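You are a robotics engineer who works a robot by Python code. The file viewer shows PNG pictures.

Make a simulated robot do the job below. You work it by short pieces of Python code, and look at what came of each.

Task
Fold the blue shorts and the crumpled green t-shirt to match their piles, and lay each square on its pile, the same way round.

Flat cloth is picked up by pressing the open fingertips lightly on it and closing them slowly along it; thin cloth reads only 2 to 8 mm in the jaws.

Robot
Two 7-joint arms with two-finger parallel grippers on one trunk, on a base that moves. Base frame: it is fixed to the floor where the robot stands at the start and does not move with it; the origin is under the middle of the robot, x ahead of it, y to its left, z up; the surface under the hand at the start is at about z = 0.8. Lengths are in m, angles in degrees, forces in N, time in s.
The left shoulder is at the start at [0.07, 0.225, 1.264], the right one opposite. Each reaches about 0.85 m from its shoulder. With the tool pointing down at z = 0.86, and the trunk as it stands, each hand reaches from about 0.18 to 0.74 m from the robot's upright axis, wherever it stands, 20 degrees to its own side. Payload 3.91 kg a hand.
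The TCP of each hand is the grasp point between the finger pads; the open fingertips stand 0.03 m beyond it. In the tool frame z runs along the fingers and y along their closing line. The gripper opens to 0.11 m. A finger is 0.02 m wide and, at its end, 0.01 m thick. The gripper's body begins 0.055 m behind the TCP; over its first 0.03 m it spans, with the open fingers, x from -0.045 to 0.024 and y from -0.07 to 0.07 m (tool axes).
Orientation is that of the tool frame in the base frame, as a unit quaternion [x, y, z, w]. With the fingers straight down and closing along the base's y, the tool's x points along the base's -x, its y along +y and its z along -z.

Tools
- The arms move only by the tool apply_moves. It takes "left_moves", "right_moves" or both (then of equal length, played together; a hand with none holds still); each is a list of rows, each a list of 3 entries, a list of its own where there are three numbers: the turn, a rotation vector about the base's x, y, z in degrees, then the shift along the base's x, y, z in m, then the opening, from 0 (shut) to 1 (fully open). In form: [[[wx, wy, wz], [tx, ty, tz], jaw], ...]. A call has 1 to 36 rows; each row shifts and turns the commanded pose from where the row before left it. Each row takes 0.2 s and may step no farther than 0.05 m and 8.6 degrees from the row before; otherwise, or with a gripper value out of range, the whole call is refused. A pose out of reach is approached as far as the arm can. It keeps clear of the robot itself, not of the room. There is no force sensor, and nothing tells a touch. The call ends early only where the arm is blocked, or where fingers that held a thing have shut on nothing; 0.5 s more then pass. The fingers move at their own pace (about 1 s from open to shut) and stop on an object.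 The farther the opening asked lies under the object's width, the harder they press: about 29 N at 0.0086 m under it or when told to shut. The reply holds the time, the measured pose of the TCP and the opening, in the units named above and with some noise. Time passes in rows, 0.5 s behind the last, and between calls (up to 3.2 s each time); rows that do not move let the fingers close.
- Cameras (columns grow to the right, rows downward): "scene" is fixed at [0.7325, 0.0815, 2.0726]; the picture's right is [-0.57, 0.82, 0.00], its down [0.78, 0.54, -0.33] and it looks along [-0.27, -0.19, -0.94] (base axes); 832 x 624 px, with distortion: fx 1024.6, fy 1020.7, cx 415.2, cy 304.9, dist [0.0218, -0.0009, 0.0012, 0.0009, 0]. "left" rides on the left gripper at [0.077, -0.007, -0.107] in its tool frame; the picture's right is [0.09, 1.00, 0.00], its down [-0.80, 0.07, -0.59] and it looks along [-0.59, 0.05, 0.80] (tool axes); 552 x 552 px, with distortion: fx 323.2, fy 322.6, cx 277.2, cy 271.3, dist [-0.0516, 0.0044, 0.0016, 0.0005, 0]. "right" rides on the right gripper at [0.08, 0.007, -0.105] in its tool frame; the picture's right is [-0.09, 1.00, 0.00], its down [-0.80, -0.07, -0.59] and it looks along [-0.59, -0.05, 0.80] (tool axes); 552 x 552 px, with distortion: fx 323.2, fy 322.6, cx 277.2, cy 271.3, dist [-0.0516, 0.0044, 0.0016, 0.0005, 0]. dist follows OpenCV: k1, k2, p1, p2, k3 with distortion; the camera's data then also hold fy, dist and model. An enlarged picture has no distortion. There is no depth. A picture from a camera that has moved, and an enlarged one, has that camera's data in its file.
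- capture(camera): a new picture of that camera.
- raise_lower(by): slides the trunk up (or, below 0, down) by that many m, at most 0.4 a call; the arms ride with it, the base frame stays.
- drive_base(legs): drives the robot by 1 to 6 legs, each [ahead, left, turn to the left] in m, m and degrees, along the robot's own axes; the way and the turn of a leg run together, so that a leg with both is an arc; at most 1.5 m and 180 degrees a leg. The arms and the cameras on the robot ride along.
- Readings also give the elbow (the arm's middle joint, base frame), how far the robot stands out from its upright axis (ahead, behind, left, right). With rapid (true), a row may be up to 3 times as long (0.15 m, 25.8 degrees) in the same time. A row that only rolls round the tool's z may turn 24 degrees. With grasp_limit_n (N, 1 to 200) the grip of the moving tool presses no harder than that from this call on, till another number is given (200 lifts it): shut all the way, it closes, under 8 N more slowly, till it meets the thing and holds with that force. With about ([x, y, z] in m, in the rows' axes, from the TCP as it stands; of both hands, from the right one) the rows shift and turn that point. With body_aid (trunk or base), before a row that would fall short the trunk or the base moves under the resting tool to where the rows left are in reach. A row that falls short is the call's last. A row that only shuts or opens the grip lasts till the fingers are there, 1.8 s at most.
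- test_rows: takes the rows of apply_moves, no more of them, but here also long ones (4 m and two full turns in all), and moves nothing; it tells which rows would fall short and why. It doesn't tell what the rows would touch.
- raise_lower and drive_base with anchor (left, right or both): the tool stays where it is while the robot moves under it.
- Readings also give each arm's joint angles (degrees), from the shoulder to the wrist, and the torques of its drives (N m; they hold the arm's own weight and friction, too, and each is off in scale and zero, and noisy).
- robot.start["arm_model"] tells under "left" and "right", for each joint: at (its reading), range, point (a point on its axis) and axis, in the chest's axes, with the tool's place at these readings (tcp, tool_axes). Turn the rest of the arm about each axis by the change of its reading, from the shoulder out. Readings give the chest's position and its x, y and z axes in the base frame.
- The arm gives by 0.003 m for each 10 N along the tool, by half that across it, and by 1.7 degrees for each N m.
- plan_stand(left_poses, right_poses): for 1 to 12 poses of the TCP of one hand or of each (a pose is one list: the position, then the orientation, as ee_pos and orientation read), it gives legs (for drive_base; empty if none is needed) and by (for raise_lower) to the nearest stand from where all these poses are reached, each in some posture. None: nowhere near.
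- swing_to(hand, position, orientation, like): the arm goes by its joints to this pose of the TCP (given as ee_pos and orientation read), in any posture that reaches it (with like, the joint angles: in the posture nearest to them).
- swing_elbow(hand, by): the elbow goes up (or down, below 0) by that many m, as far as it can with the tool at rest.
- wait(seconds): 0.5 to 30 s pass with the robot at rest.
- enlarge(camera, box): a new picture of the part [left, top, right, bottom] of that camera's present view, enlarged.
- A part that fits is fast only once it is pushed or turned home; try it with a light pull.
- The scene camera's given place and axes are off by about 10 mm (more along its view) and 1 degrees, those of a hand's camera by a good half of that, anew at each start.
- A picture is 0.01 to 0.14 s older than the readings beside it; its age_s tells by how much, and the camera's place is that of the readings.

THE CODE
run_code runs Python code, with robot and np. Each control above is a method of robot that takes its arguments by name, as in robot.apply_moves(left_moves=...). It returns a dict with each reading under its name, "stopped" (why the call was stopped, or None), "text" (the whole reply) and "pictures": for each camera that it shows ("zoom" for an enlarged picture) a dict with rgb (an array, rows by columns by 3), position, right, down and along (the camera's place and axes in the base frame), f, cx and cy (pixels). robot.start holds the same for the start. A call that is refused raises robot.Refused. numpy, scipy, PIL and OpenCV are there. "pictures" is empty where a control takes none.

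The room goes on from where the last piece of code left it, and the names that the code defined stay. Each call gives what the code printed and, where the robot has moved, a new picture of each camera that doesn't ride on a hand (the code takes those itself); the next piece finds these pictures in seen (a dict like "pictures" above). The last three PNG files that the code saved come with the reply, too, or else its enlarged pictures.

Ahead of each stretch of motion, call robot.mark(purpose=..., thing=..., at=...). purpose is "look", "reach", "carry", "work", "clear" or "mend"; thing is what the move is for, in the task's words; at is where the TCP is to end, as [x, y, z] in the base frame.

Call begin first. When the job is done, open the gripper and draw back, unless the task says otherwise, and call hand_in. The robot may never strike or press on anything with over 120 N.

Request:
begin()

```text
The code runs in /workdir/runs/start0.
t: 0.0
left_ee_pos: [0.5096, -0.0567, 1.1113]
left_orientation: [-0.001, 1.0, -0.001, 0.0]
left_width: 0.11
left_joint angles: [118.6, -3.7, -110.7, 70.8, -78.3, 34.1, 162.9]
left_joint torques: [16.17, 3.78, 6.41, -4.91, 0.1, 0.09, -0.01]
left_elbow: [0.335, 0.187, 1.401]
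right_ee_pos: [0.3884, -0.4763, 1.1014]
right_orientation: [0.0, 1.0, 0.001, -0.001]
right_width: 0.11
right_joint angles: [-2.0, 124.0, -6.1, 106.9, -71.0, 29.8, 110.8]
right_joint torques: [7.49, 12.31, 7.1, -4.14, -0.14, -0.15, 0.07]
right_elbow: [0.096, -0.475, 1.429]
trunk travel left (down, up): [-0.759, 0.181]
robot x, y, heading: [-0.0008, 0.0008, -0.0]
stands out: [0.56, 0.26, 0.28, 0.55]
chest position: [0.0047, -0.003, 1.2641]
chest axes: [[1.0, 0.0, -0.0038], [0.0, 1.0, 0.0023], [0.0038, -0.0023, 1.0]]
at 0 s; pictures: scene
```

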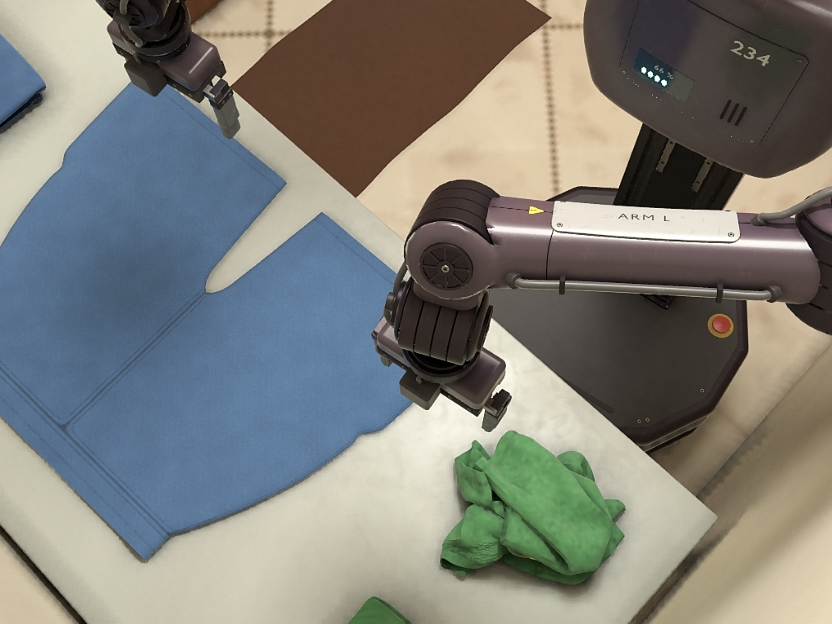

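```python
import numpy as np, cv2, os
from PIL import Image
print(robot.start.keys())
for k,v in robot.start['pictures'].items():
    print(k,{a:b for a,b in v.items() if a!='rgb'})
def save(p,name):
    Image.fromarray(p['rgb']).save(name)
L=robot.capture(camera='left'); R=robot.capture(camera='right')
print(L['text'])
for k,v in L['pictures'].items():
    print(k,{a:b for a,b in v.items() if a!='rgb'})
for k,v in R['pictures'].items():
    print(k,{a:b for a,b in v.items() if a!='rgb'})
save(L['pictures']['left'],'l0.png'); save(R['pictures']['right'],'r0.png')
print(robot.start['arm_model'])
print([m for m in dir(robot) if not m.startswith('_')])
```

```text
dict_keys(['stopped', 'text', 't', 'left_ee_pos', 'left_orientation', 'left_width', 'left_joint angles', 'left_joint torques', 'left_elbow', 'right_ee_pos', 'right_orientation', 'right_width', 'right_joint angles', 'right_joint torques', 'right_elbow', 'trunk travel left (down, up)', 'robot x, y, heading', 'stands out', 'chest position', 'chest axes', 'pictures', 'arm_model'])
scene {'position': array([0.7325, 0.0815, 2.0726]), 'right': array([-0.5668,  0.8239,  0.    ]), 'down': array([ 0.7783,  0.5354, -0.3281]), 'along': array([-0.2703, -0.186 , -0.9446]), 'f': 1024.6, 'cx': 415.2, 'cy': 304.9, 'fy': 1020.7, 'dist': array([ 0.0218, -0.0009,  0.0012,  0.0009,  0.    ]), 'model': 'radial', 'age_s': 0.071}
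right {'position': array([ 0.3081, -0.4698,  1.2061]), 'right': array([0.0876, 0.9961, 0.0017]), 'down': array([ 0.802 , -0.0715,  0.5931]), 'along': array([ 0.5909, -0.0506, -0.8051]), 'f': 323.2, 'cx': 277.2, 'cy': 271.3, 'fy': 322.6, 'dist': array([-0.0516,  0.0044,  0.0016,  0.0005,  0.    ]), 'model': 'radial', 'age_s': 0.044}
left {'position': array([ 0.4326, -0.0628,  1.2191]), 'right': array([-0.0899,  0.9959, -0.0016]), 'down': array([0.8012, 0.0733, 0.5939]), 'along': array([ 0.5916,  0.052 , -0.8045]), 'f': 323.2, 'cx': 277.2, 'cy': 271.3, 'fy': 322.6, 'dist': array([-0.0516,  0.0044,  0.0016,  0.0005,  0.    ]), 'model': 'radial', 'age_s': 0.029}
taken
left {'position': array([ 0.4326, -0.0628,  1.2191]), 'right': array([-0.0899,  0.9959, -0.0016]), 'down': array([0.8012, 0.0733, 0.5939]), 'along': array([ 0.5916,  0.052 , -0.8045]), 'f': 323.2, 'cx': 277.2, 'cy': 271.3, 'fy': 322.6, 'dist': array([-0.0516,  0.0044,  0.0016,  0.0005,  0.    ]), 'model': 'radial', 'age_s': 0.029}
right {'position': array([ 0.3081, -0.4698,  1.2061]), 'right': array([0.0876, 0.9961, 0.0017]), 'down': array([ 0.802 , -0.0715,  0.5931]), 'along': array([ 0.5909, -0.0506, -0.8051]), 'f': 323.2, 'cx': 277.2, 'cy': 271.3, 'fy': 322.6, 'dist': array([-0.0516,  0.0044,  0.0016,  0.0005,  0.    ]), 'model': 'radial', 'age_s': 0.044}
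{'left': {'at': [118.59, -3.67, -110.67, 70.82, -78.26, 34.1, 162.94], 'range': [[-66.0, 170.0], [-23.0, 147.0], [-147.0, 147.0], [2.0, 144.0], [-84.0, 84.0], [-115.0, 115.0], [-172.0, 172.0]], 'point': [[0.0652, 0.158, 0.0001], [0.0652, 0.228, -0.0001], [0.1439, 0.2223, 0.0432], [0.3299, 0.1904, 0.1375], [0.4592, -0.0621, 0.1034], [0.4998, -0.0501, 0.0415], [0.5002, -0.0505, -0.0135]], 'axis': [[0.0, -1.0, 0.0023], [-0.4818, 0.0021, 0.8763], [-0.8745, 0.0629, -0.481], [0.4706, 0.3504, -0.8098], [-0.7873, -0.2476, -0.5647], [-0.2942, 0.9557, -0.0088], [-0.0073, 0.0069, 0.9999]], 'slides': [False, False, False, False, False, False, False], 'tcp': [0.5012, -0.0515, -0.1485], 'tool_axes': [[-1.0, -0.0009, -0.0073], [-0.0009, 1.0, -0.0069], [0.0073, -0.0069, -0.9999]]}, 'right': {'at': [-2.04, 123.98, -6.13, 106.92, -70.96, 29.78, 110.83], 'range': [[-66.0, 170.0], [-23.0, 147.0], [-147.0, 147.0], [2.0, 144.0], [-84.0, 84.0], [-115.0, 115.0], [-172.0, 172.0]], 'point': [[0.0652, -0.152, 0.0008], [0.0652, -0.222, 0.001], [0.0668, -0.2965, 0.0514], [0.0904, -0.4716, 0.1667], [0.3652, -0.4355, 0.0976], [0.3789, -0.4705, 0.0327], [0.3792, -0.4707, -0.0223]], 'axis': [[0.0, -1.0, 0.0023], [-0.9995, 0.0001, 0.0318], [0.0178, -0.8279, 0.5605], [0.1329, 0.5576, 0.8194], [0.3055, -0.8095, 0.5014], [0.9347, 0.3555, 0.0046], [0.0062, -0.0035, -1.0]], 'slides': [False, False, False, False, False, False, False], 'tcp': [0.38, -0.4712, -0.1573], 'tool_axes': [[-1.0, 0.0001, -0.0062], [0.0001, 1.0, -0.0035], [0.0062, -0.0035, -1.0]]}}
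['Refused', 'start']
at 0 s; pictures: l0.png, r0.png
```

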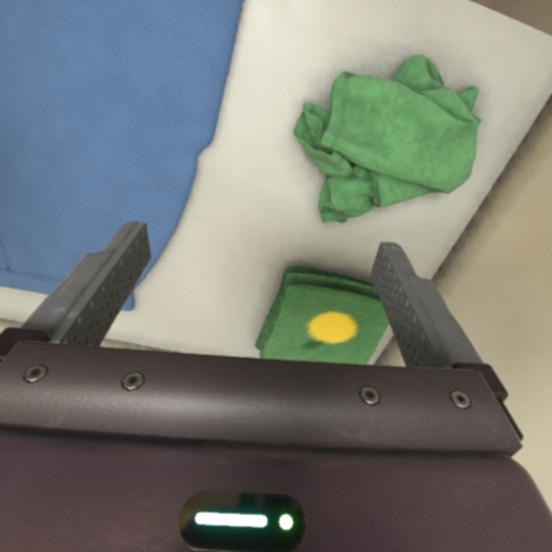

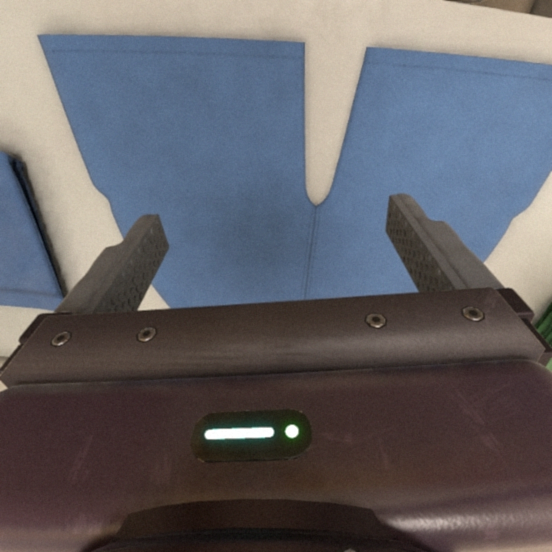

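```python
def proj(p,P):
    P=np.asarray(P,float); d=P-p['position']
    x=d@p['right']; y=d@p['down']; z=d@p['along']
    zz=np.where(z>1e-3,z,np.nan)
    a=x/zz; b=y/zz
    if 'dist' in p and p['dist'] is not None:
        k1,k2,p1,p2,k3=p['dist']; r2=a*a+b*b
        f=1+k1*r2+k2*r2*r2+k3*r2**3
        a2=a*f+2*p1*a*b+p2*(r2+2*a*a); b2=b*f+p1*(r2+2*b*b)+2*p2*a*b
        bad=r2>3.0
        a=np.where(bad,np.nan,a2); b=np.where(bad,np.nan,b2)
    return np.stack([p['f']*a+p['cx'],p.get('fy',p['f'])*b+p['cy']],-1)
def ray(p,uv):
    K=np.array([[p['f'],0,p['cx']],[0,p.get('fy',p['f']),p['cy']],[0,0,1]])
    D=np.array(p['dist']) if p.get('dist') is not None else np.zeros(5)
    n=cv2.undistortPoints(np.array(uv,float).reshape(-1,1,2),K,D).reshape(-1,2)
    d=n[:,:1]*p['right']+n[:,1:]*p['down']+p['along']
    return d/np.linalg.norm(d,axis=1,keepdims=True)
def unp(p,uv,z=0.8):
    d=ray(p,uv); t=(z-p['position'][2])/d[:,2]
    return p['position']+d*t[:,None]
def ortho(p,xr=(0.2,1.2),yr=(-1.1,0.6),res=0.0015,z=0.8,grid=True):
    # up = +x, left = +y
    xs=np.arange(xr[1],xr[0],-res); ys=np.arange(yr[1],yr[0],-res)
    X,Y=np.meshgrid(xs,ys,indexing='ij')
    uv=proj(p,np.stack([X,Y,np.full_like(X,z)],-1)); uv=np.nan_to_num(uv,nan=-10).astype(np.float32)
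    im=cv2.remap(p['rgb'],uv[...,0],uv[...,1],cv2.INTER_CUBIC)
    if grid:
        im=im.copy()
        for x in np.arange(np.ceil(xr[0]*10)/10,xr[1]+1e-6,0.1):
            r=int(round((xr[1]-x)/res))
            for y in np.arange(np.ceil(yr[0]*10)/10,yr[1]+1e-6,0.1):
                c=int(round((yr[1]-y)/res)); cv2.drawMarker(im,(c,r),(255,0,0),cv2.MARKER_CROSS,7,1)
            cv2.putText(im,'%.1f'%x,(2,r+4),0,0.4,(255,255,0),1)
        for y in np.arange(np.ceil(yr[0]*10)/10,yr[1]+1e-6,0.1):
            c=int(round((yr[1]-y)/res)); cv2.putText(im,'%.1f'%y,(c-12,12),0,0.4,(255,255,0),1)
    return im
def sv(im,name): Image.fromarray(im).save(name)
S0=robot.start['pictures']['scene']; L0=L['pictures']['left']; R0=R['pictures']['right']
sv(ortho(S0),'o_s.png'); sv(ortho(L0),'o_l.png'); sv(ortho(R0),'o_r.png')
```

```text
at 0 s; pictures: o_s.png, o_l.png, o_r.png
```

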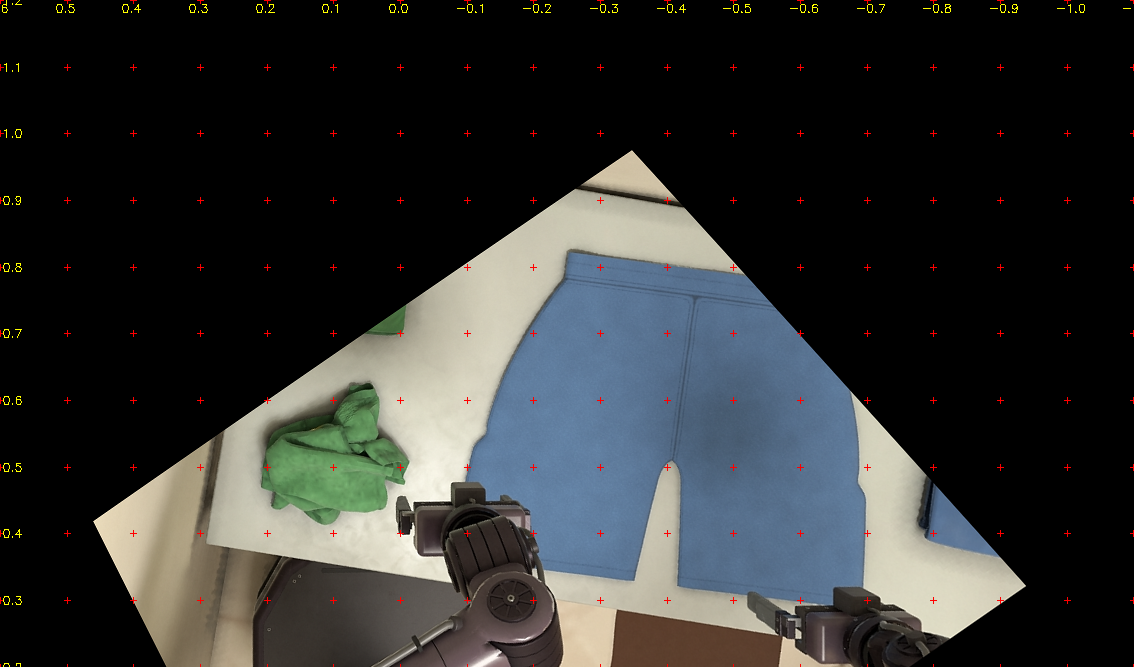

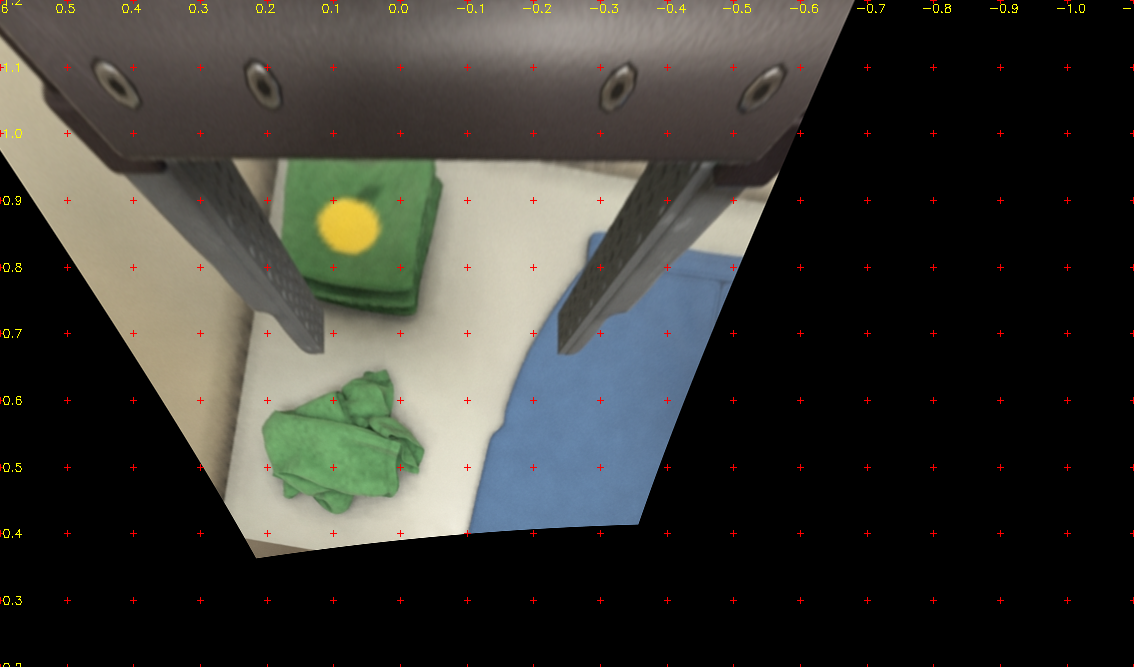

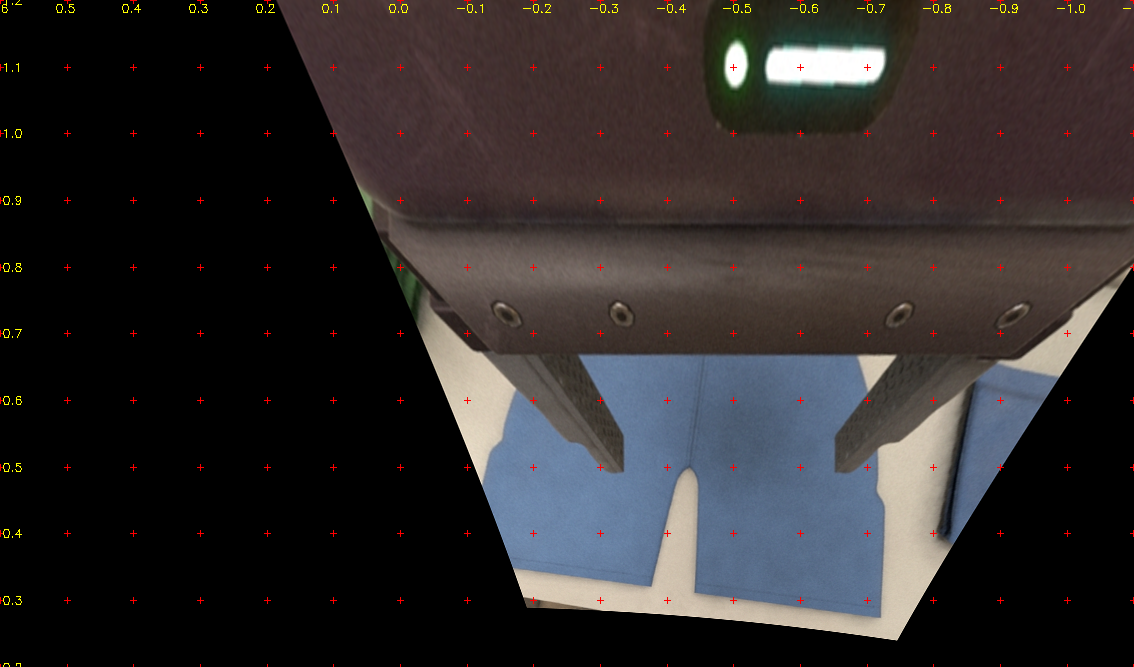

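```python
z1=robot.enlarge(camera='left',box=[240,235,400,395])['pictures']['zoom']; save(z1,'z1.png')
z2=robot.enlarge(camera='right',box=[0,130,190,320])['pictures']['zoom']; save(z2,'z2.png')
z3=robot.enlarge(camera='scene',box=[420,410,640,600])['pictures']['zoom']; save(z3,'z3.png')
print({a:b for a,b in z1.items() if a!='rgb'})
```

```text
{'position': array([ 0.4326, -0.0628,  1.2191]), 'right': array([-0.0899,  0.9959, -0.0016]), 'down': array([0.8012, 0.0733, 0.5939]), 'along': array([ 0.5916,  0.052 , -0.8045]), 'f': 1100.1, 'cx': 127.9, 'cy': 125.0, 'age_s': 0.029}
at 0 s; pictures: z1.png, z2.png, z3.png
```

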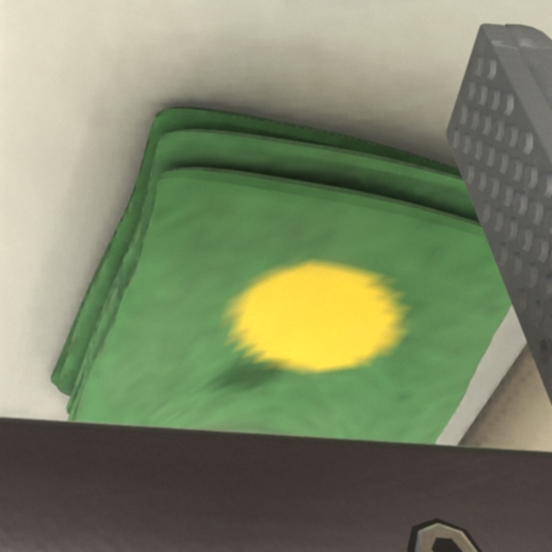

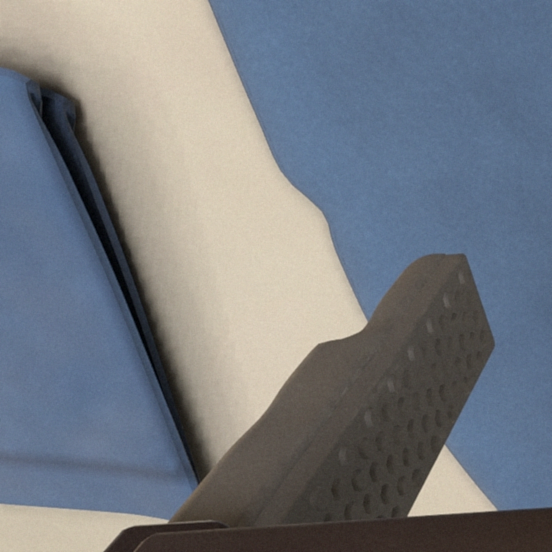

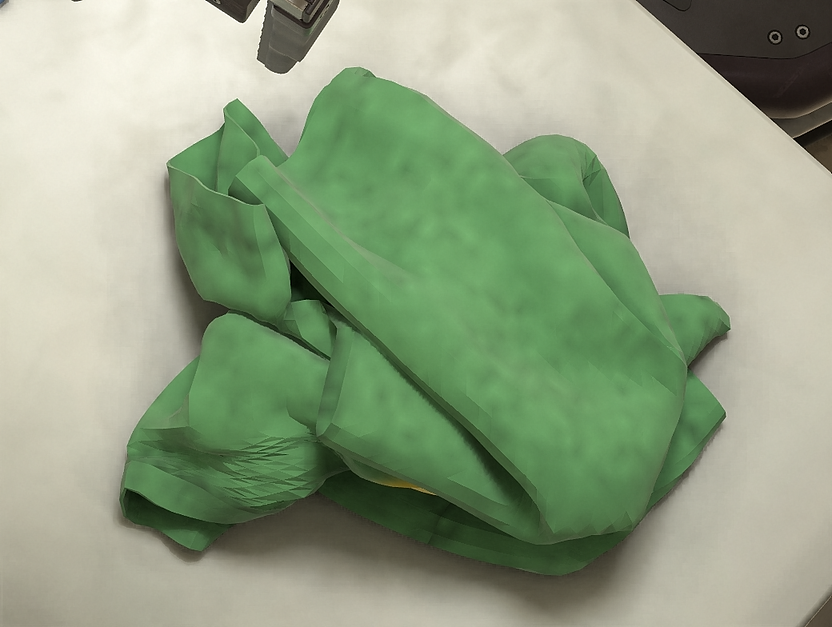

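```python
import time
print('mat',unp(S0,[[550,17],[360,195],[232,87],[332,0],[450,112]],0.0).round(3))
print('brown',unp(S0,[[220,0],[192,22]],0.0).round(3))
for z in (0.2,0.3): print('base',z,unp(S0,[[745,350],[712,415],[645,445],[575,188],[545,200]],z).round(3))
print('table',unp(S0,[[717,517],[360,197],[230,85],[80,622],[0,528],[622,620]],0.8).round(3))
print('shorts',unp(S0,[[146,561],[168,536],[286,183],[322,212],[208,290],[66,427],[358,437],[63,162]],0.8).round(3))
# triangulate crotch & corners between cameras
def tri(obs):
    A=np.zeros((3,3)); b=np.zeros(3)
    for p,uv in obs:
        d=ray(p,[uv])[0]; M=np.eye(3)-np.outer(d,d); A+=M; b+=M@p['position']
    X=np.linalg.solve(A,b)
    return X,[np.round(proj(p,X)-uv,1) for p,uv in obs]
print(tri([(S0,[286,183]),(R0,[305,42])]))
print(tri([(S0,[322,212]),(R0,[367,47])]))
print(tri([(S0,[207,291]),(R0,[316,206])]))
print(tri([(S0,[146,561]),(L0,[134,310])]))
z=robot.enlarge(camera='scene',box=[0,0,200,150])['pictures']['zoom']; save(z,'z1.png')
z=robot.enlarge(camera='scene',box=[560,330,832,624])['pictures']['zoom']; save(z,'z2.png')
sv(ortho(S0,xr=(-1.0,0.6),yr=(-1.4,0.6),res=0.002,z=0.0),'z3.png')
```

```text
mat [[-0.639 -0.475  0.   ]
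 [-0.005 -0.575  0.   ]
 [-0.062 -0.979  0.   ]
 [-0.385 -0.929  0.   ]
 [-0.293 -0.527  0.   ]]
brown [[-0.234 -1.149  0.   ]
 [-0.147 -1.165  0.   ]]
base 0.2 [[-0.084  0.28   0.2  ]
 [ 0.063  0.291  0.2  ]
 [ 0.183  0.217  0.2  ]
 [-0.192 -0.164  0.2  ]
 [-0.135 -0.2    0.2  ]]
base 0.3 [[-0.04   0.27   0.3  ]
 [ 0.099  0.279  0.3  ]
 [ 0.212  0.21   0.3  ]
 [-0.142 -0.151  0.3  ]
 [-0.089 -0.185  0.3  ]]
table [[ 0.386  0.291  0.8  ]
 [ 0.282 -0.32   0.8  ]
 [ 0.244 -0.574  0.8  ]
 [ 0.921 -0.27   0.8  ]
 [ 0.892 -0.422  0.8  ]
 [ 0.556  0.257  0.8  ]]
shorts [[ 0.823 -0.251  0.8  ]
 [ 0.785 -0.248  0.8  ]
 [ 0.322 -0.416  0.8  ]
 [ 0.33  -0.349  0.8  ]
 [ 0.506 -0.407  0.8  ]
 [ 0.752 -0.439  0.8  ]
 [ 0.555 -0.128  0.8  ]
 [ 0.471 -0.688  0.8  ]]
(array([ 0.30979363, -0.43544204,  0.75389342]), [array([-1.9,  0.6]), array([ 1.3, -2.4])])
(array([ 0.31976147, -0.36440151,  0.7601169 ]), [array([-2.1,  0.9]), array([ 1.6, -2.8])])
(array([ 0.50776457, -0.42420056,  0.77305967]), [array([-6.3, -0.3]), array([ 4.3, -3.9])])
(array([ 0.81748139, -0.25376306,  0.83306336]), [array([-6.1, -7.8]), array([7.5, 0.8])])
at 0 s; pictures: z1.png, z2.png, z3.png
```

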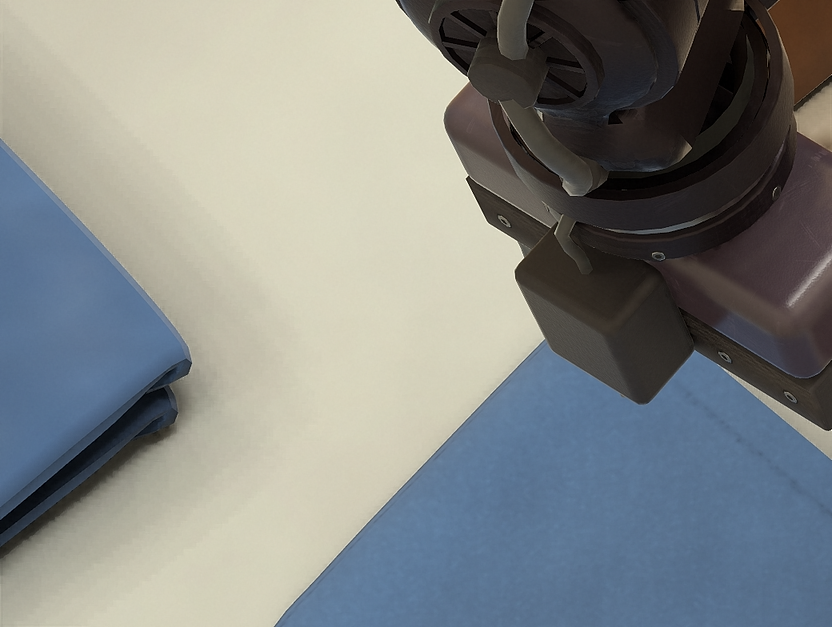

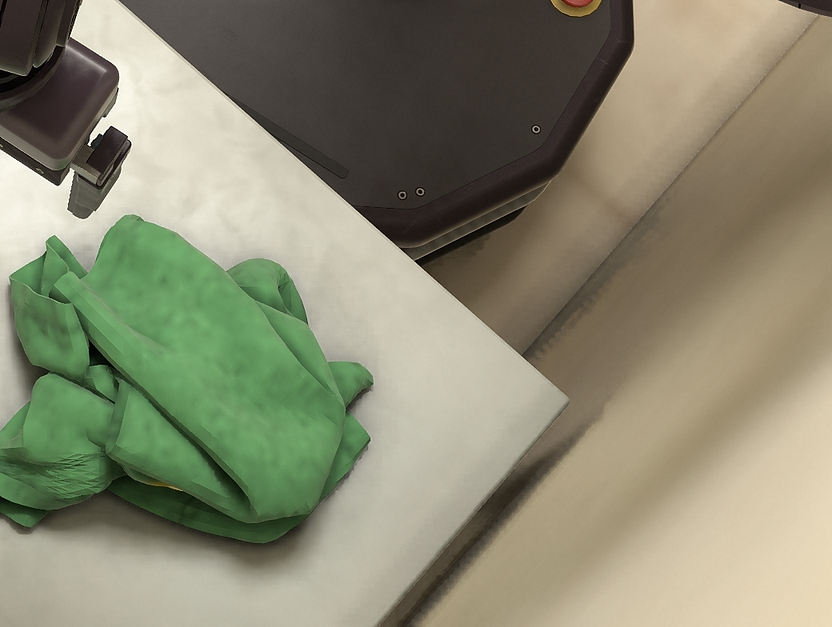

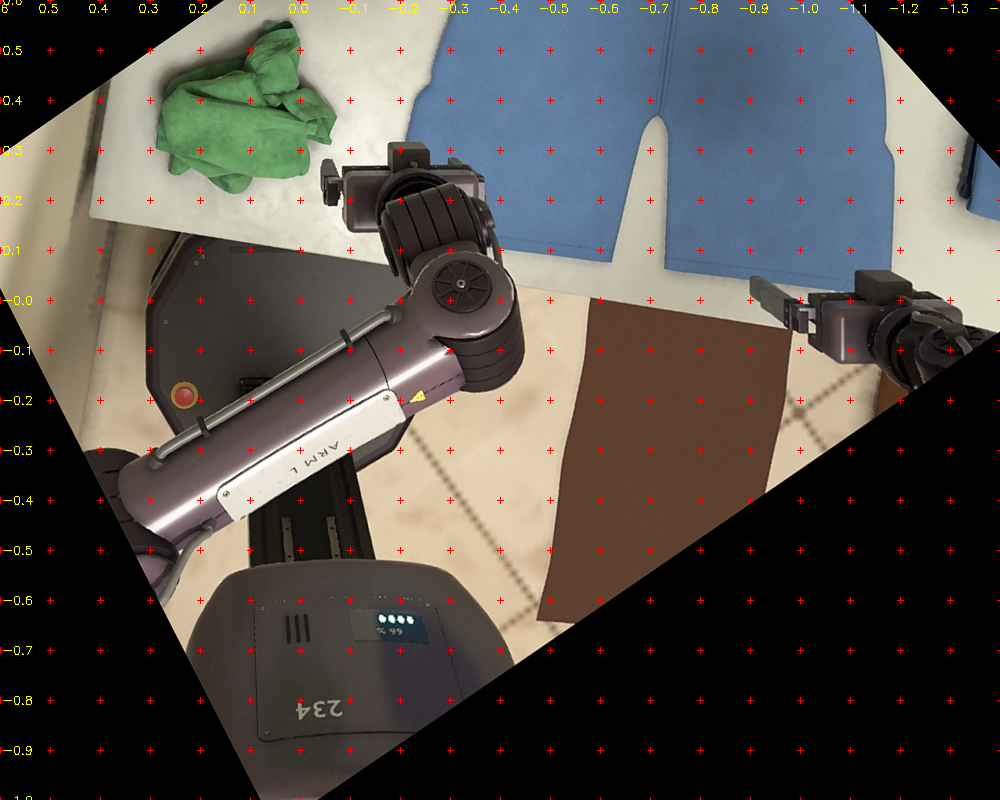

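```python
from scipy.spatial.transform import Rotation as Rot, Slerp
RD=Rot.from_quat([0,1,0,0])
def ori(yaw=0,pitch=0,roll=0,spin=0):
    # spin about the fingers first, then lean (pitch>0 fingers forward, roll>0 fingers to the left), then yaw
    return Rot.from_euler('z',yaw,degrees=True)*Rot.from_euler('y',-pitch,degrees=True)*Rot.from_euler('x',roll,degrees=True)*Rot.from_euler('z',spin,degrees=True)*RD
ST=dict(robot.start)
CMD={h:[np.array(ST[h+'_ee_pos']),Rot.from_quat(ST[h+'_orientation']),1.0] for h in('left','right')}
def sync(hands=('left','right')):
    for h in hands:
        CMD[h][0]=np.array(ST[h+'_ee_pos']); CMD[h][1]=Rot.from_quat(ST[h+'_orientation'])
def upd(r,show=True):
    for k,v in r.items():
        if k!='pictures': ST[k]=v
    if show:
        print('t',r.get('t'),'stopped',r.get('stopped'),'base',r.get('robot x, y, heading'),'chest',r.get('chest position'))
        for h in('left','right'):
            print(' ',h,r[h+'_ee_pos'],r[h+'_orientation'],'w',r[h+'_width'],'q',r[h+'_joint angles'],'elb',r[h+'_elbow'])
    return r
CAM={'left':dict(t=np.array([0.077,-0.007,-0.107]),R=None),'right':dict(t=np.array([0.08,0.007,-0.105]),R=None)}
for h,p in(('left',L0),('right',R0)):
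    Rt=Rot.from_quat(robot.start[h+'_orientation']).as_matrix()
    CAM[h]['R']=Rt.T@np.stack([p['right'],p['down'],p['along']],1)
def simcam(h,pos,R):
    M=R.as_matrix(); A=M@CAM[h]['R']
    return dict(position=np.array(pos)+M@CAM[h]['t'],right=A[:,0],down=A[:,1],along=A[:,2],f=323.2,fy=322.6,cx=277.2,cy=271.3,dist=L0['dist'])
def mkrows(h,poses,start=None):
    p,R,j=start or CMD[h]; rows=[]
    for (p2,R2,j2) in poses:
        rows.append([[float(a) for a in (R2*R.inv()).as_rotvec(degrees=True)],[float(a) for a in np.array(p2)-p],float(np.clip(j2,0,1))]); p,R,j=np.array(p2),R2,j2
    return rows
def seg(a,b,n,ease=False):
    sl=Slerp([0,1],Rot.concatenate([a[1],b[1]])); out=[]
    for i in range(1,n+1):
        s=i/n
        if ease: s=0.5*s+0.5*(0.5-0.5*np.cos(np.pi*s))
        out.append((np.array(a[0])*(1-s)+np.array(b[0])*s,sl(s),a[2]*(1-s)+b[2]*s))
    return out
def nsteps(a,b,step=0.04,ang=7.0):
    return max(1,int(np.ceil(max(np.linalg.norm(np.array(b[0])-a[0])/step,np.degrees((b[1]*a[1].inv()).magnitude())/ang)-1e-6)))
def plan(left=None,right=None,step=0.04,ang=7.0,start=None):
    W={h:w for h,w in(('left',left),('right',right)) if w is not None}
    cur={h:tuple((start or CMD)[h]) for h in W}; out={h:[] for h in W}
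    K=len(next(iter(W.values())))
    for k in range(K):
        st=step[k] if isinstance(step,(list,tuple)) else step
        n=max(nsteps(cur[h],W[h][k],st,ang) for h in W)
        for h in W:
            out[h]+=seg(cur[h],W[h][k],n); cur[h]=W[h][k]
    return out
def test(P):
    n=len(next(iter(P.values()))); idx=list(range(n))
    if n>36: idx=sorted(set(np.linspace(0,n-1,36).round().astype(int)))
    r=robot.test_rows(**{h+'_moves':mkrows(h,[P[h][i] for i in idx]) for h in P}); print(r['text']); return r
def run(P,show=True,**kw):
    n=len(next(iter(P.values())))
    for i in range(0,n,36):
        r=robot.apply_moves(**{h+'_moves':mkrows(h,P[h][i:i+36]) for h in P},**kw)
        for h in P:
            q=P[h][i:i+36][-1]; CMD[h]=[np.array(q[0]),q[1],q[2]]
        upd(r,show and i+36>=n)
        if r['stopped']:
            print('STOPPED',r['text']); sync(tuple(P)); return r
    return r
PICS=[]
def cap(c,name=None):
    r=robot.capture(camera=c); p=r['pictures'][c]; p['cam']=c
    if c!='scene': p['tcp']=np.array(ST[c+'_ee_pos']); p['q']=np.array(ST[c+'_orientation'])
    PICS.append(p)
    if name: save(p,name)
    return p
def zoom(c,box,name=None):
    p=robot.enlarge(camera=c,box=[int(b) for b in box])['pictures']['zoom']; p['cam']=c
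    if c!='scene': p['tcp']=np.array(ST[c+'_ee_pos']); p['q']=np.array(ST[c+'_orientation'])
    if name: save(p,name)
    return p
pile=np.array([[0.39,-0.8,0.83],[0.65,-0.84,0.83],[0.35,-1.1,0.83],[0.62,-1.1,0.83]])
for pos,o in(([0.46,-0.74,1.13],ori(-45,22)),([0.44,-0.70,1.13],ori(-50,28)),([0.45,-0.78,1.15],ori(-30,20))):
    c=simcam('right',pos,o); print(c['position'].round(2),proj(c,pile).round().tolist())
    test(plan(right=[(pos,o,1)]))
```

```text
[ 0.38 -0.65  1.2 ] [[168.0, 4.0], [326.0, 166.0], [54.0, 177.0], [213.0, 244.0]]
every row is in reach
[ 0.37 -0.6   1.19] [[165.0, 27.0], [329.0, 157.0], [78.0, 185.0], [228.0, 232.0]]
every row is in reach
[ 0.36 -0.72  1.22] [[211.0, -41.0], [314.0, 166.0], [16.0, 113.0], [179.0, 225.0]]
every row is in reach
at 0 s; pictures: scene
```

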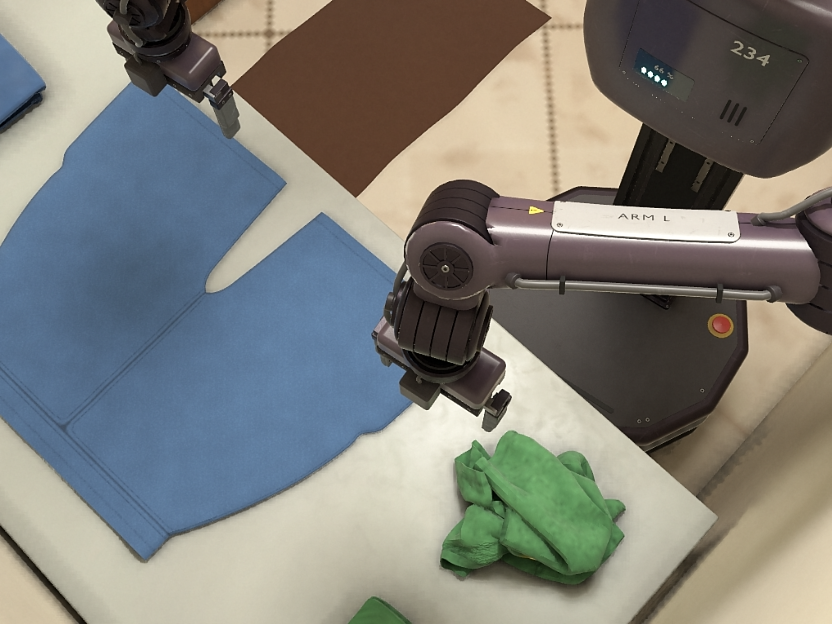

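```python
gp=np.array([[0.70,0.0,0.85],[0.72,0.19,0.85],[0.95,-0.04,0.85],[0.97,0.16,0.85]])
Lp=([0.68,0.0,1.13],ori(10,24),1); Rp=([0.46,-0.72,1.13],ori(-52,18),1)
c=simcam('left',*Lp[:2]); print(c['position'].round(2),proj(c,gp).round().tolist())
c=simcam('right',*Rp[:2]); print(c['position'].round(2),proj(c,pile).round().tolist())
P=plan(left=[Lp],right=[Rp]); r=test(P)
if 'every row is in reach' in r['text']:
    robot.mark(purpose='look',thing='the piles of the shorts and the t-shirt',at=Rp[0])
    run(P)
    L1=cap('left','l.png'); R1=cap('right','r.png')
```

```text
[ 0.57 -0.03  1.2 ] [[283.0, 17.0], [445.0, 93.0], [214.0, 191.0], [331.0, 222.0]]
[ 0.4  -0.63  1.21] [[172.0, 59.0], [335.0, 187.0], [87.0, 219.0], [235.0, 269.0]]
every row is in reach
t 3.1 stopped None base [-0.0008, 0.0008, -0.0] chest [0.0051, -0.0033, 1.2643]
  left [0.6782, 0.0013, 1.1308] [-0.083, 0.974, 0.017, 0.208] w 0.11 q [114.9, -7.0, -120.6, 48.8, -69.8, 18.4, 157.7] elb [0.342, 0.172, 1.38]
  right [0.4583, -0.7191, 1.1314] [0.433, 0.888, -0.069, 0.141] w 0.11 q [-28.0, 122.1, 1.4, 57.9, -62.3, 28.4, 132.2] elb [0.163, -0.479, 1.396]
at 3 s; pictures: scene, l.png, r.png
```

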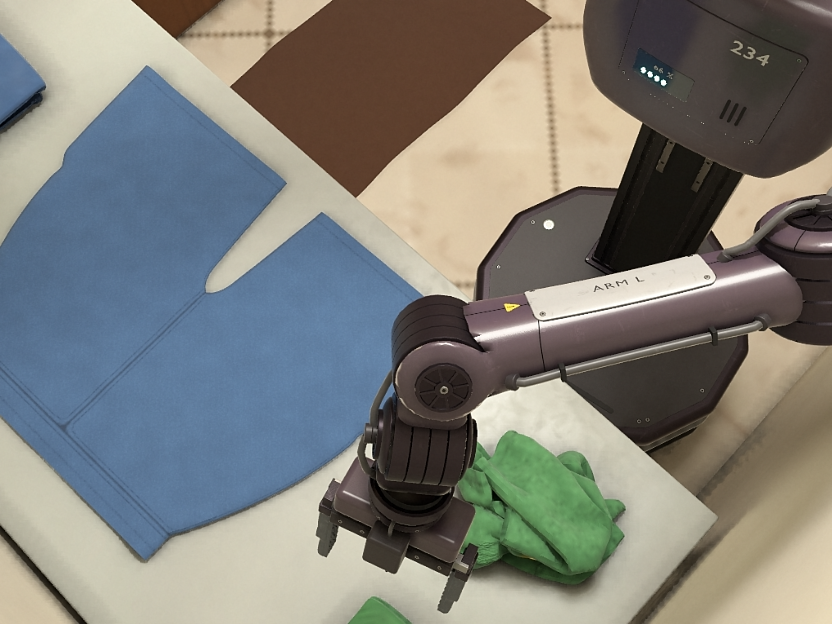

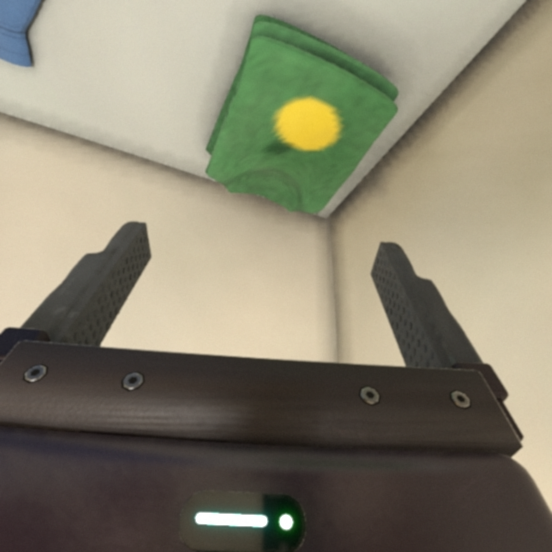

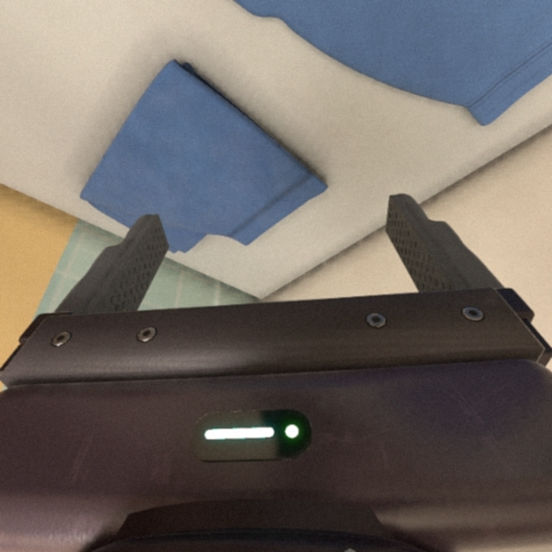

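```python
S1=cap('scene')
ZG=zoom('left',[190,5,410,225],'z1.png')
ZB=zoom('right',[70,30,340,300],'z2.png')
a=ortho(ZG,xr=(0.62,1.02),yr=(-0.12,0.28),res=0.0006,z=0.84)
b=ortho(ZB,xr=(0.3,0.7),yr=(-1.15,-0.75),res=0.0006,z=0.83)
sv(np.hstack([a,b]),'z3.png')
```

```text
at 3 s; pictures: z1.png, z2.png, z3.png
```

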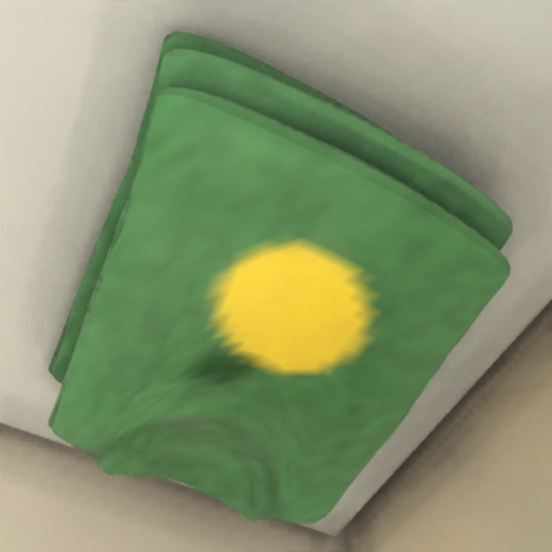

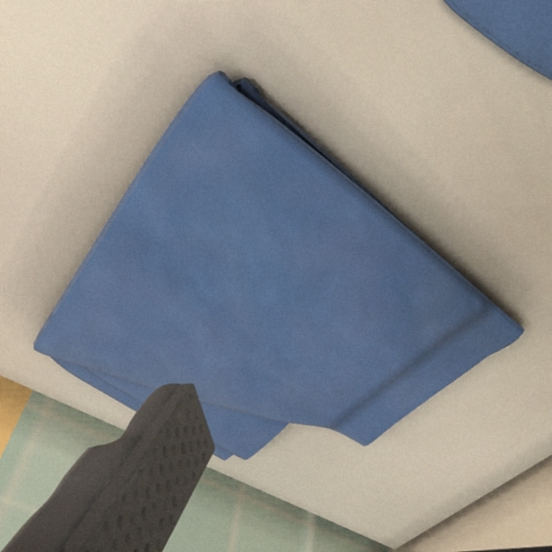

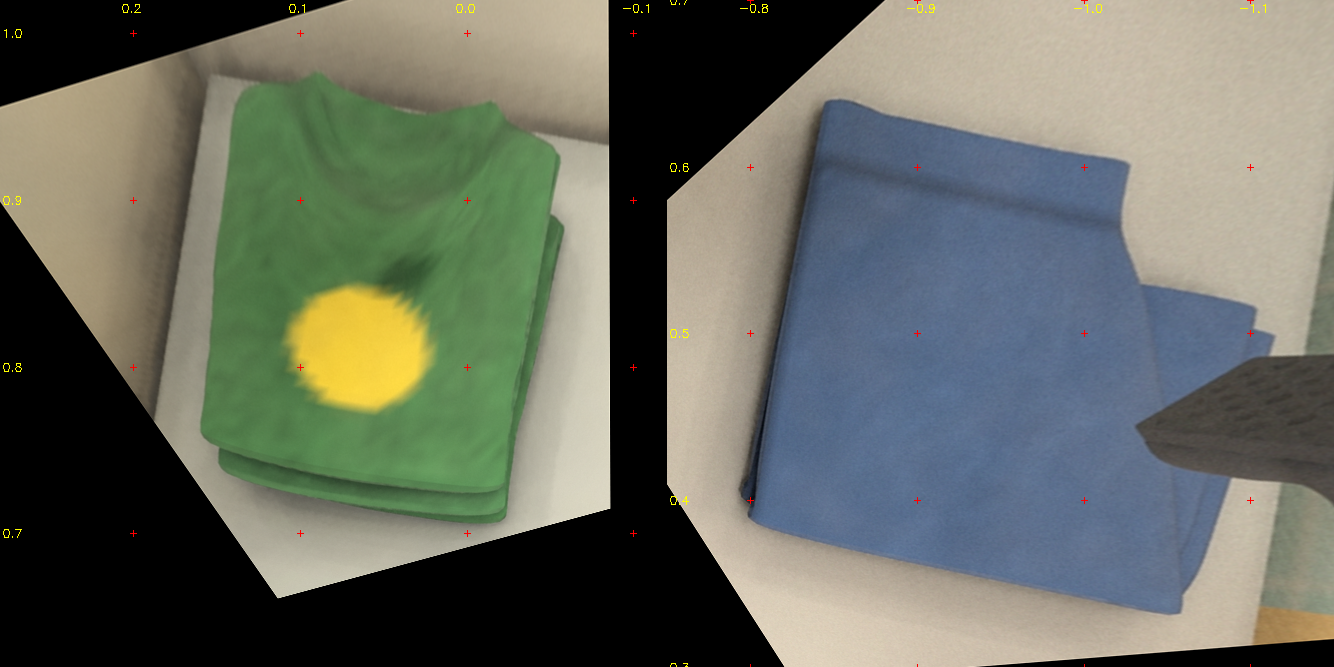

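```python
z=zoom('right',[0,150,300,450],'z1.png')
z=zoom('scene',[100,0,300,150],'z2.png')
print('table right corner',unp(R1,[[260,298],[0,185],[78,219],[552,126]],0.8).round(3))
print('orange edge at floor',unp(R1,[[78,219],[38,312]],0.0).round(3))
print(ray(R1,[[78,219],[38,312],[260,298],[260,300]]).round(3),R1['position'])
print('table left far',unp(L1,[[326,217],[0,114],[520,5]],0.8).round(3))
print('scene brown',unp(S1,[[176,37],[220,2],[140,2]],0.0).round(3))
z=zoom('right',[150,40,250,140],'z3.png')
```

```text
table right corner [[ 0.743 -1.215  0.8  ]
 [ 0.214 -1.127  0.8  ]
 [ 0.331 -1.146  0.8  ]
 [ 0.855 -0.607  0.8  ]]
orange edge at floor [[ 0.202 -2.165  0.   ]
 [ 0.055 -3.43   0.   ]]
[[-0.099 -0.783 -0.615]
 [-0.111 -0.913 -0.393]
 [ 0.437 -0.739 -0.513]
 [ 0.439 -0.742 -0.507]] [ 0.3967 -0.6296  1.2058]
table left far [[ 1.018  0.173  0.8  ]
 [ 0.931 -0.356  0.8  ]
 [ 0.638  0.234  0.8  ]]
scene brown [[-0.094 -1.17   0.   ]
 [-0.229 -1.145  0.   ]
 [-0.121 -1.302  0.   ]]
at 3 s; pictures: z1.png, z2.png, z3.png
```

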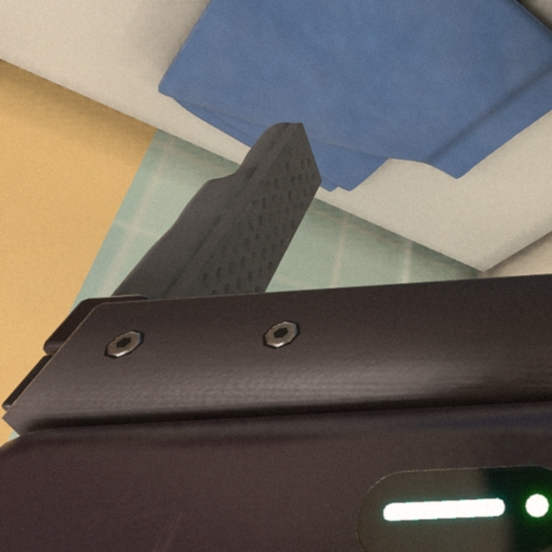

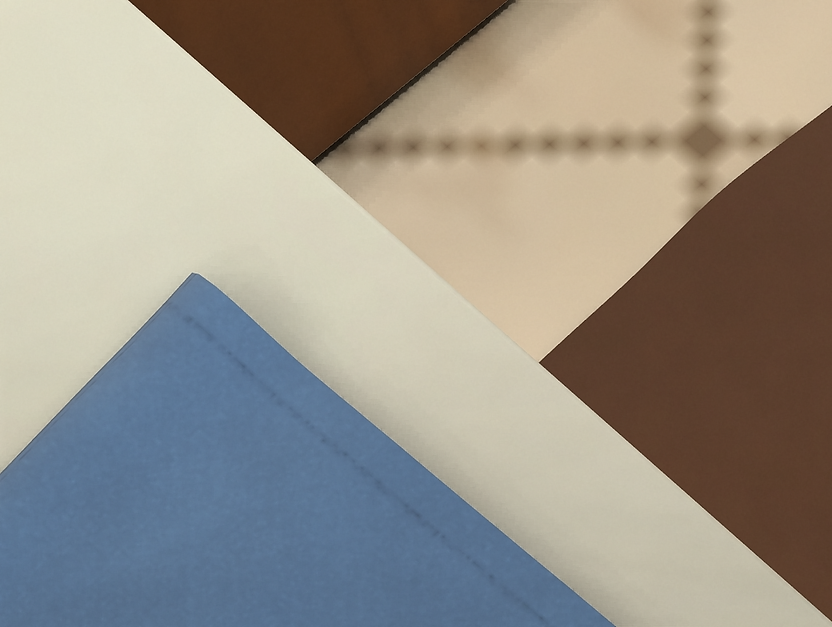

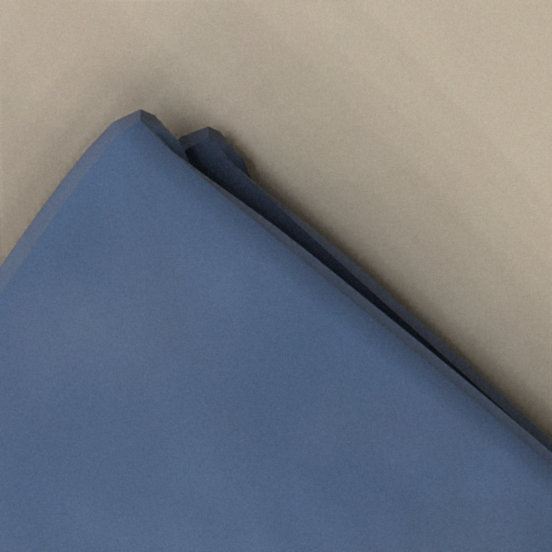

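```python
def crops(items,name,half=14,sc=10,cols=5):
    tiles=[]
    for lab,p,uv in items:
        M=np.array([[sc,0,-(uv[0]-half)*sc],[0,sc,-(uv[1]-half)*sc]],float)
        t=cv2.warpAffine(p['rgb'],M,(2*half*sc,2*half*sc),flags=cv2.INTER_CUBIC)
        for k in range(-10,11,5):
            cv2.line(t,((half+k)*sc,0),((half+k)*sc,6),(255,255,0),1); cv2.line(t,(0,(half+k)*sc),(6,(half+k)*sc),(255,255,0),1)
        cv2.drawMarker(t,(half*sc,half*sc),(255,0,0),cv2.MARKER_CROSS,12,1)
        cv2.putText(t,'%s %.1f,%.1f'%(lab,uv[0],uv[1]),(8,2*half*sc-6),0,0.5,(255,0,255),1); tiles.append(t)
    while len(tiles)%cols: tiles.append(np.zeros_like(tiles[0]))
    sv(np.vstack([np.hstack(tiles[i:i+cols]) for i in range(0,len(tiles),cols)]),name)
crops([('S',S1,(146,561)),('L0',L0,(134,310)),('L1',L1,(33,66)),('S',S1,(358,437)),('L0',L0,(199,155)),
       ('S',S1,(286,183)),('R0',R0,(305,42)),('S',S1,(322,212)),('R0',R0,(367,47)),('S',S1,(147,65)),
       ('R0',R0,(38,35)),('S',S1,(63,162)),('R0',R0,(92,183)),('R1',R1,(277,17)),('S',S1,(66,427)),
       ('S',S1,(45,87)),('R0',R0,(6,152)),('R1',R1,(174,59)),('S',S1,(374,597)),('L0',L0,(289,266))],'z1.png')
def tips(h,pos,q,w=0.11):
    M=Rot.from_quat(q).as_matrix()
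    return np.array(pos)+np.array([[x,s*w/2,0.03] for s in(-1,1) for x in(-0.01,0.01)])@M.T
print(proj(L1,tips('left',L1['tcp'],L1['q'])).round(1)); print(proj(R1,tips('right',R1['tcp'],R1['q'])).round(1))
print(proj(S1,tips('left',L1['tcp'],L1['q'])).round(1))
z=zoom('scene',[300,470,500,620],'z2.png')
im=z['rgb'].copy()
for uv in proj(z,tips('left',L1['tcp'],L1['q'])): cv2.circle(im,tuple(int(a) for a in uv),2,(255,0,0),-1)
sv(im,'z2.png')
z=zoom('left',[110,150,430,470]); im=z['rgb'].copy()
for uv in proj(z,tips('left',L1['tcp'],L1['q'])): cv2.circle(im,tuple(int(a) for a in uv),2,(255,0,0),-1)
z=zoom('right',[110,130,430,450]); im2=z['rgb'].copy()
for uv in proj(z,tips('right',R1['tcp'],R1['q'])): cv2.circle(im2,tuple(int(a) for a in uv),2,(255,0,0),-1)
sv(np.hstack([im,im2]),'z3.png')
```

```text
[[164.1 239.6]
 [159.2 202.5]
 [381.2 255.8]
 [392.6 221.2]]
[[172.9 264.8]
 [161.4 230.8]
 [390.7 248.7]
 [395.7 212.1]]
[[312.6 552.3]
 [322.3 535. ]
 [421.5 604.7]
 [429.8 586.3]]
at 3 s; pictures: z1.png, z2.png, z3.png
```

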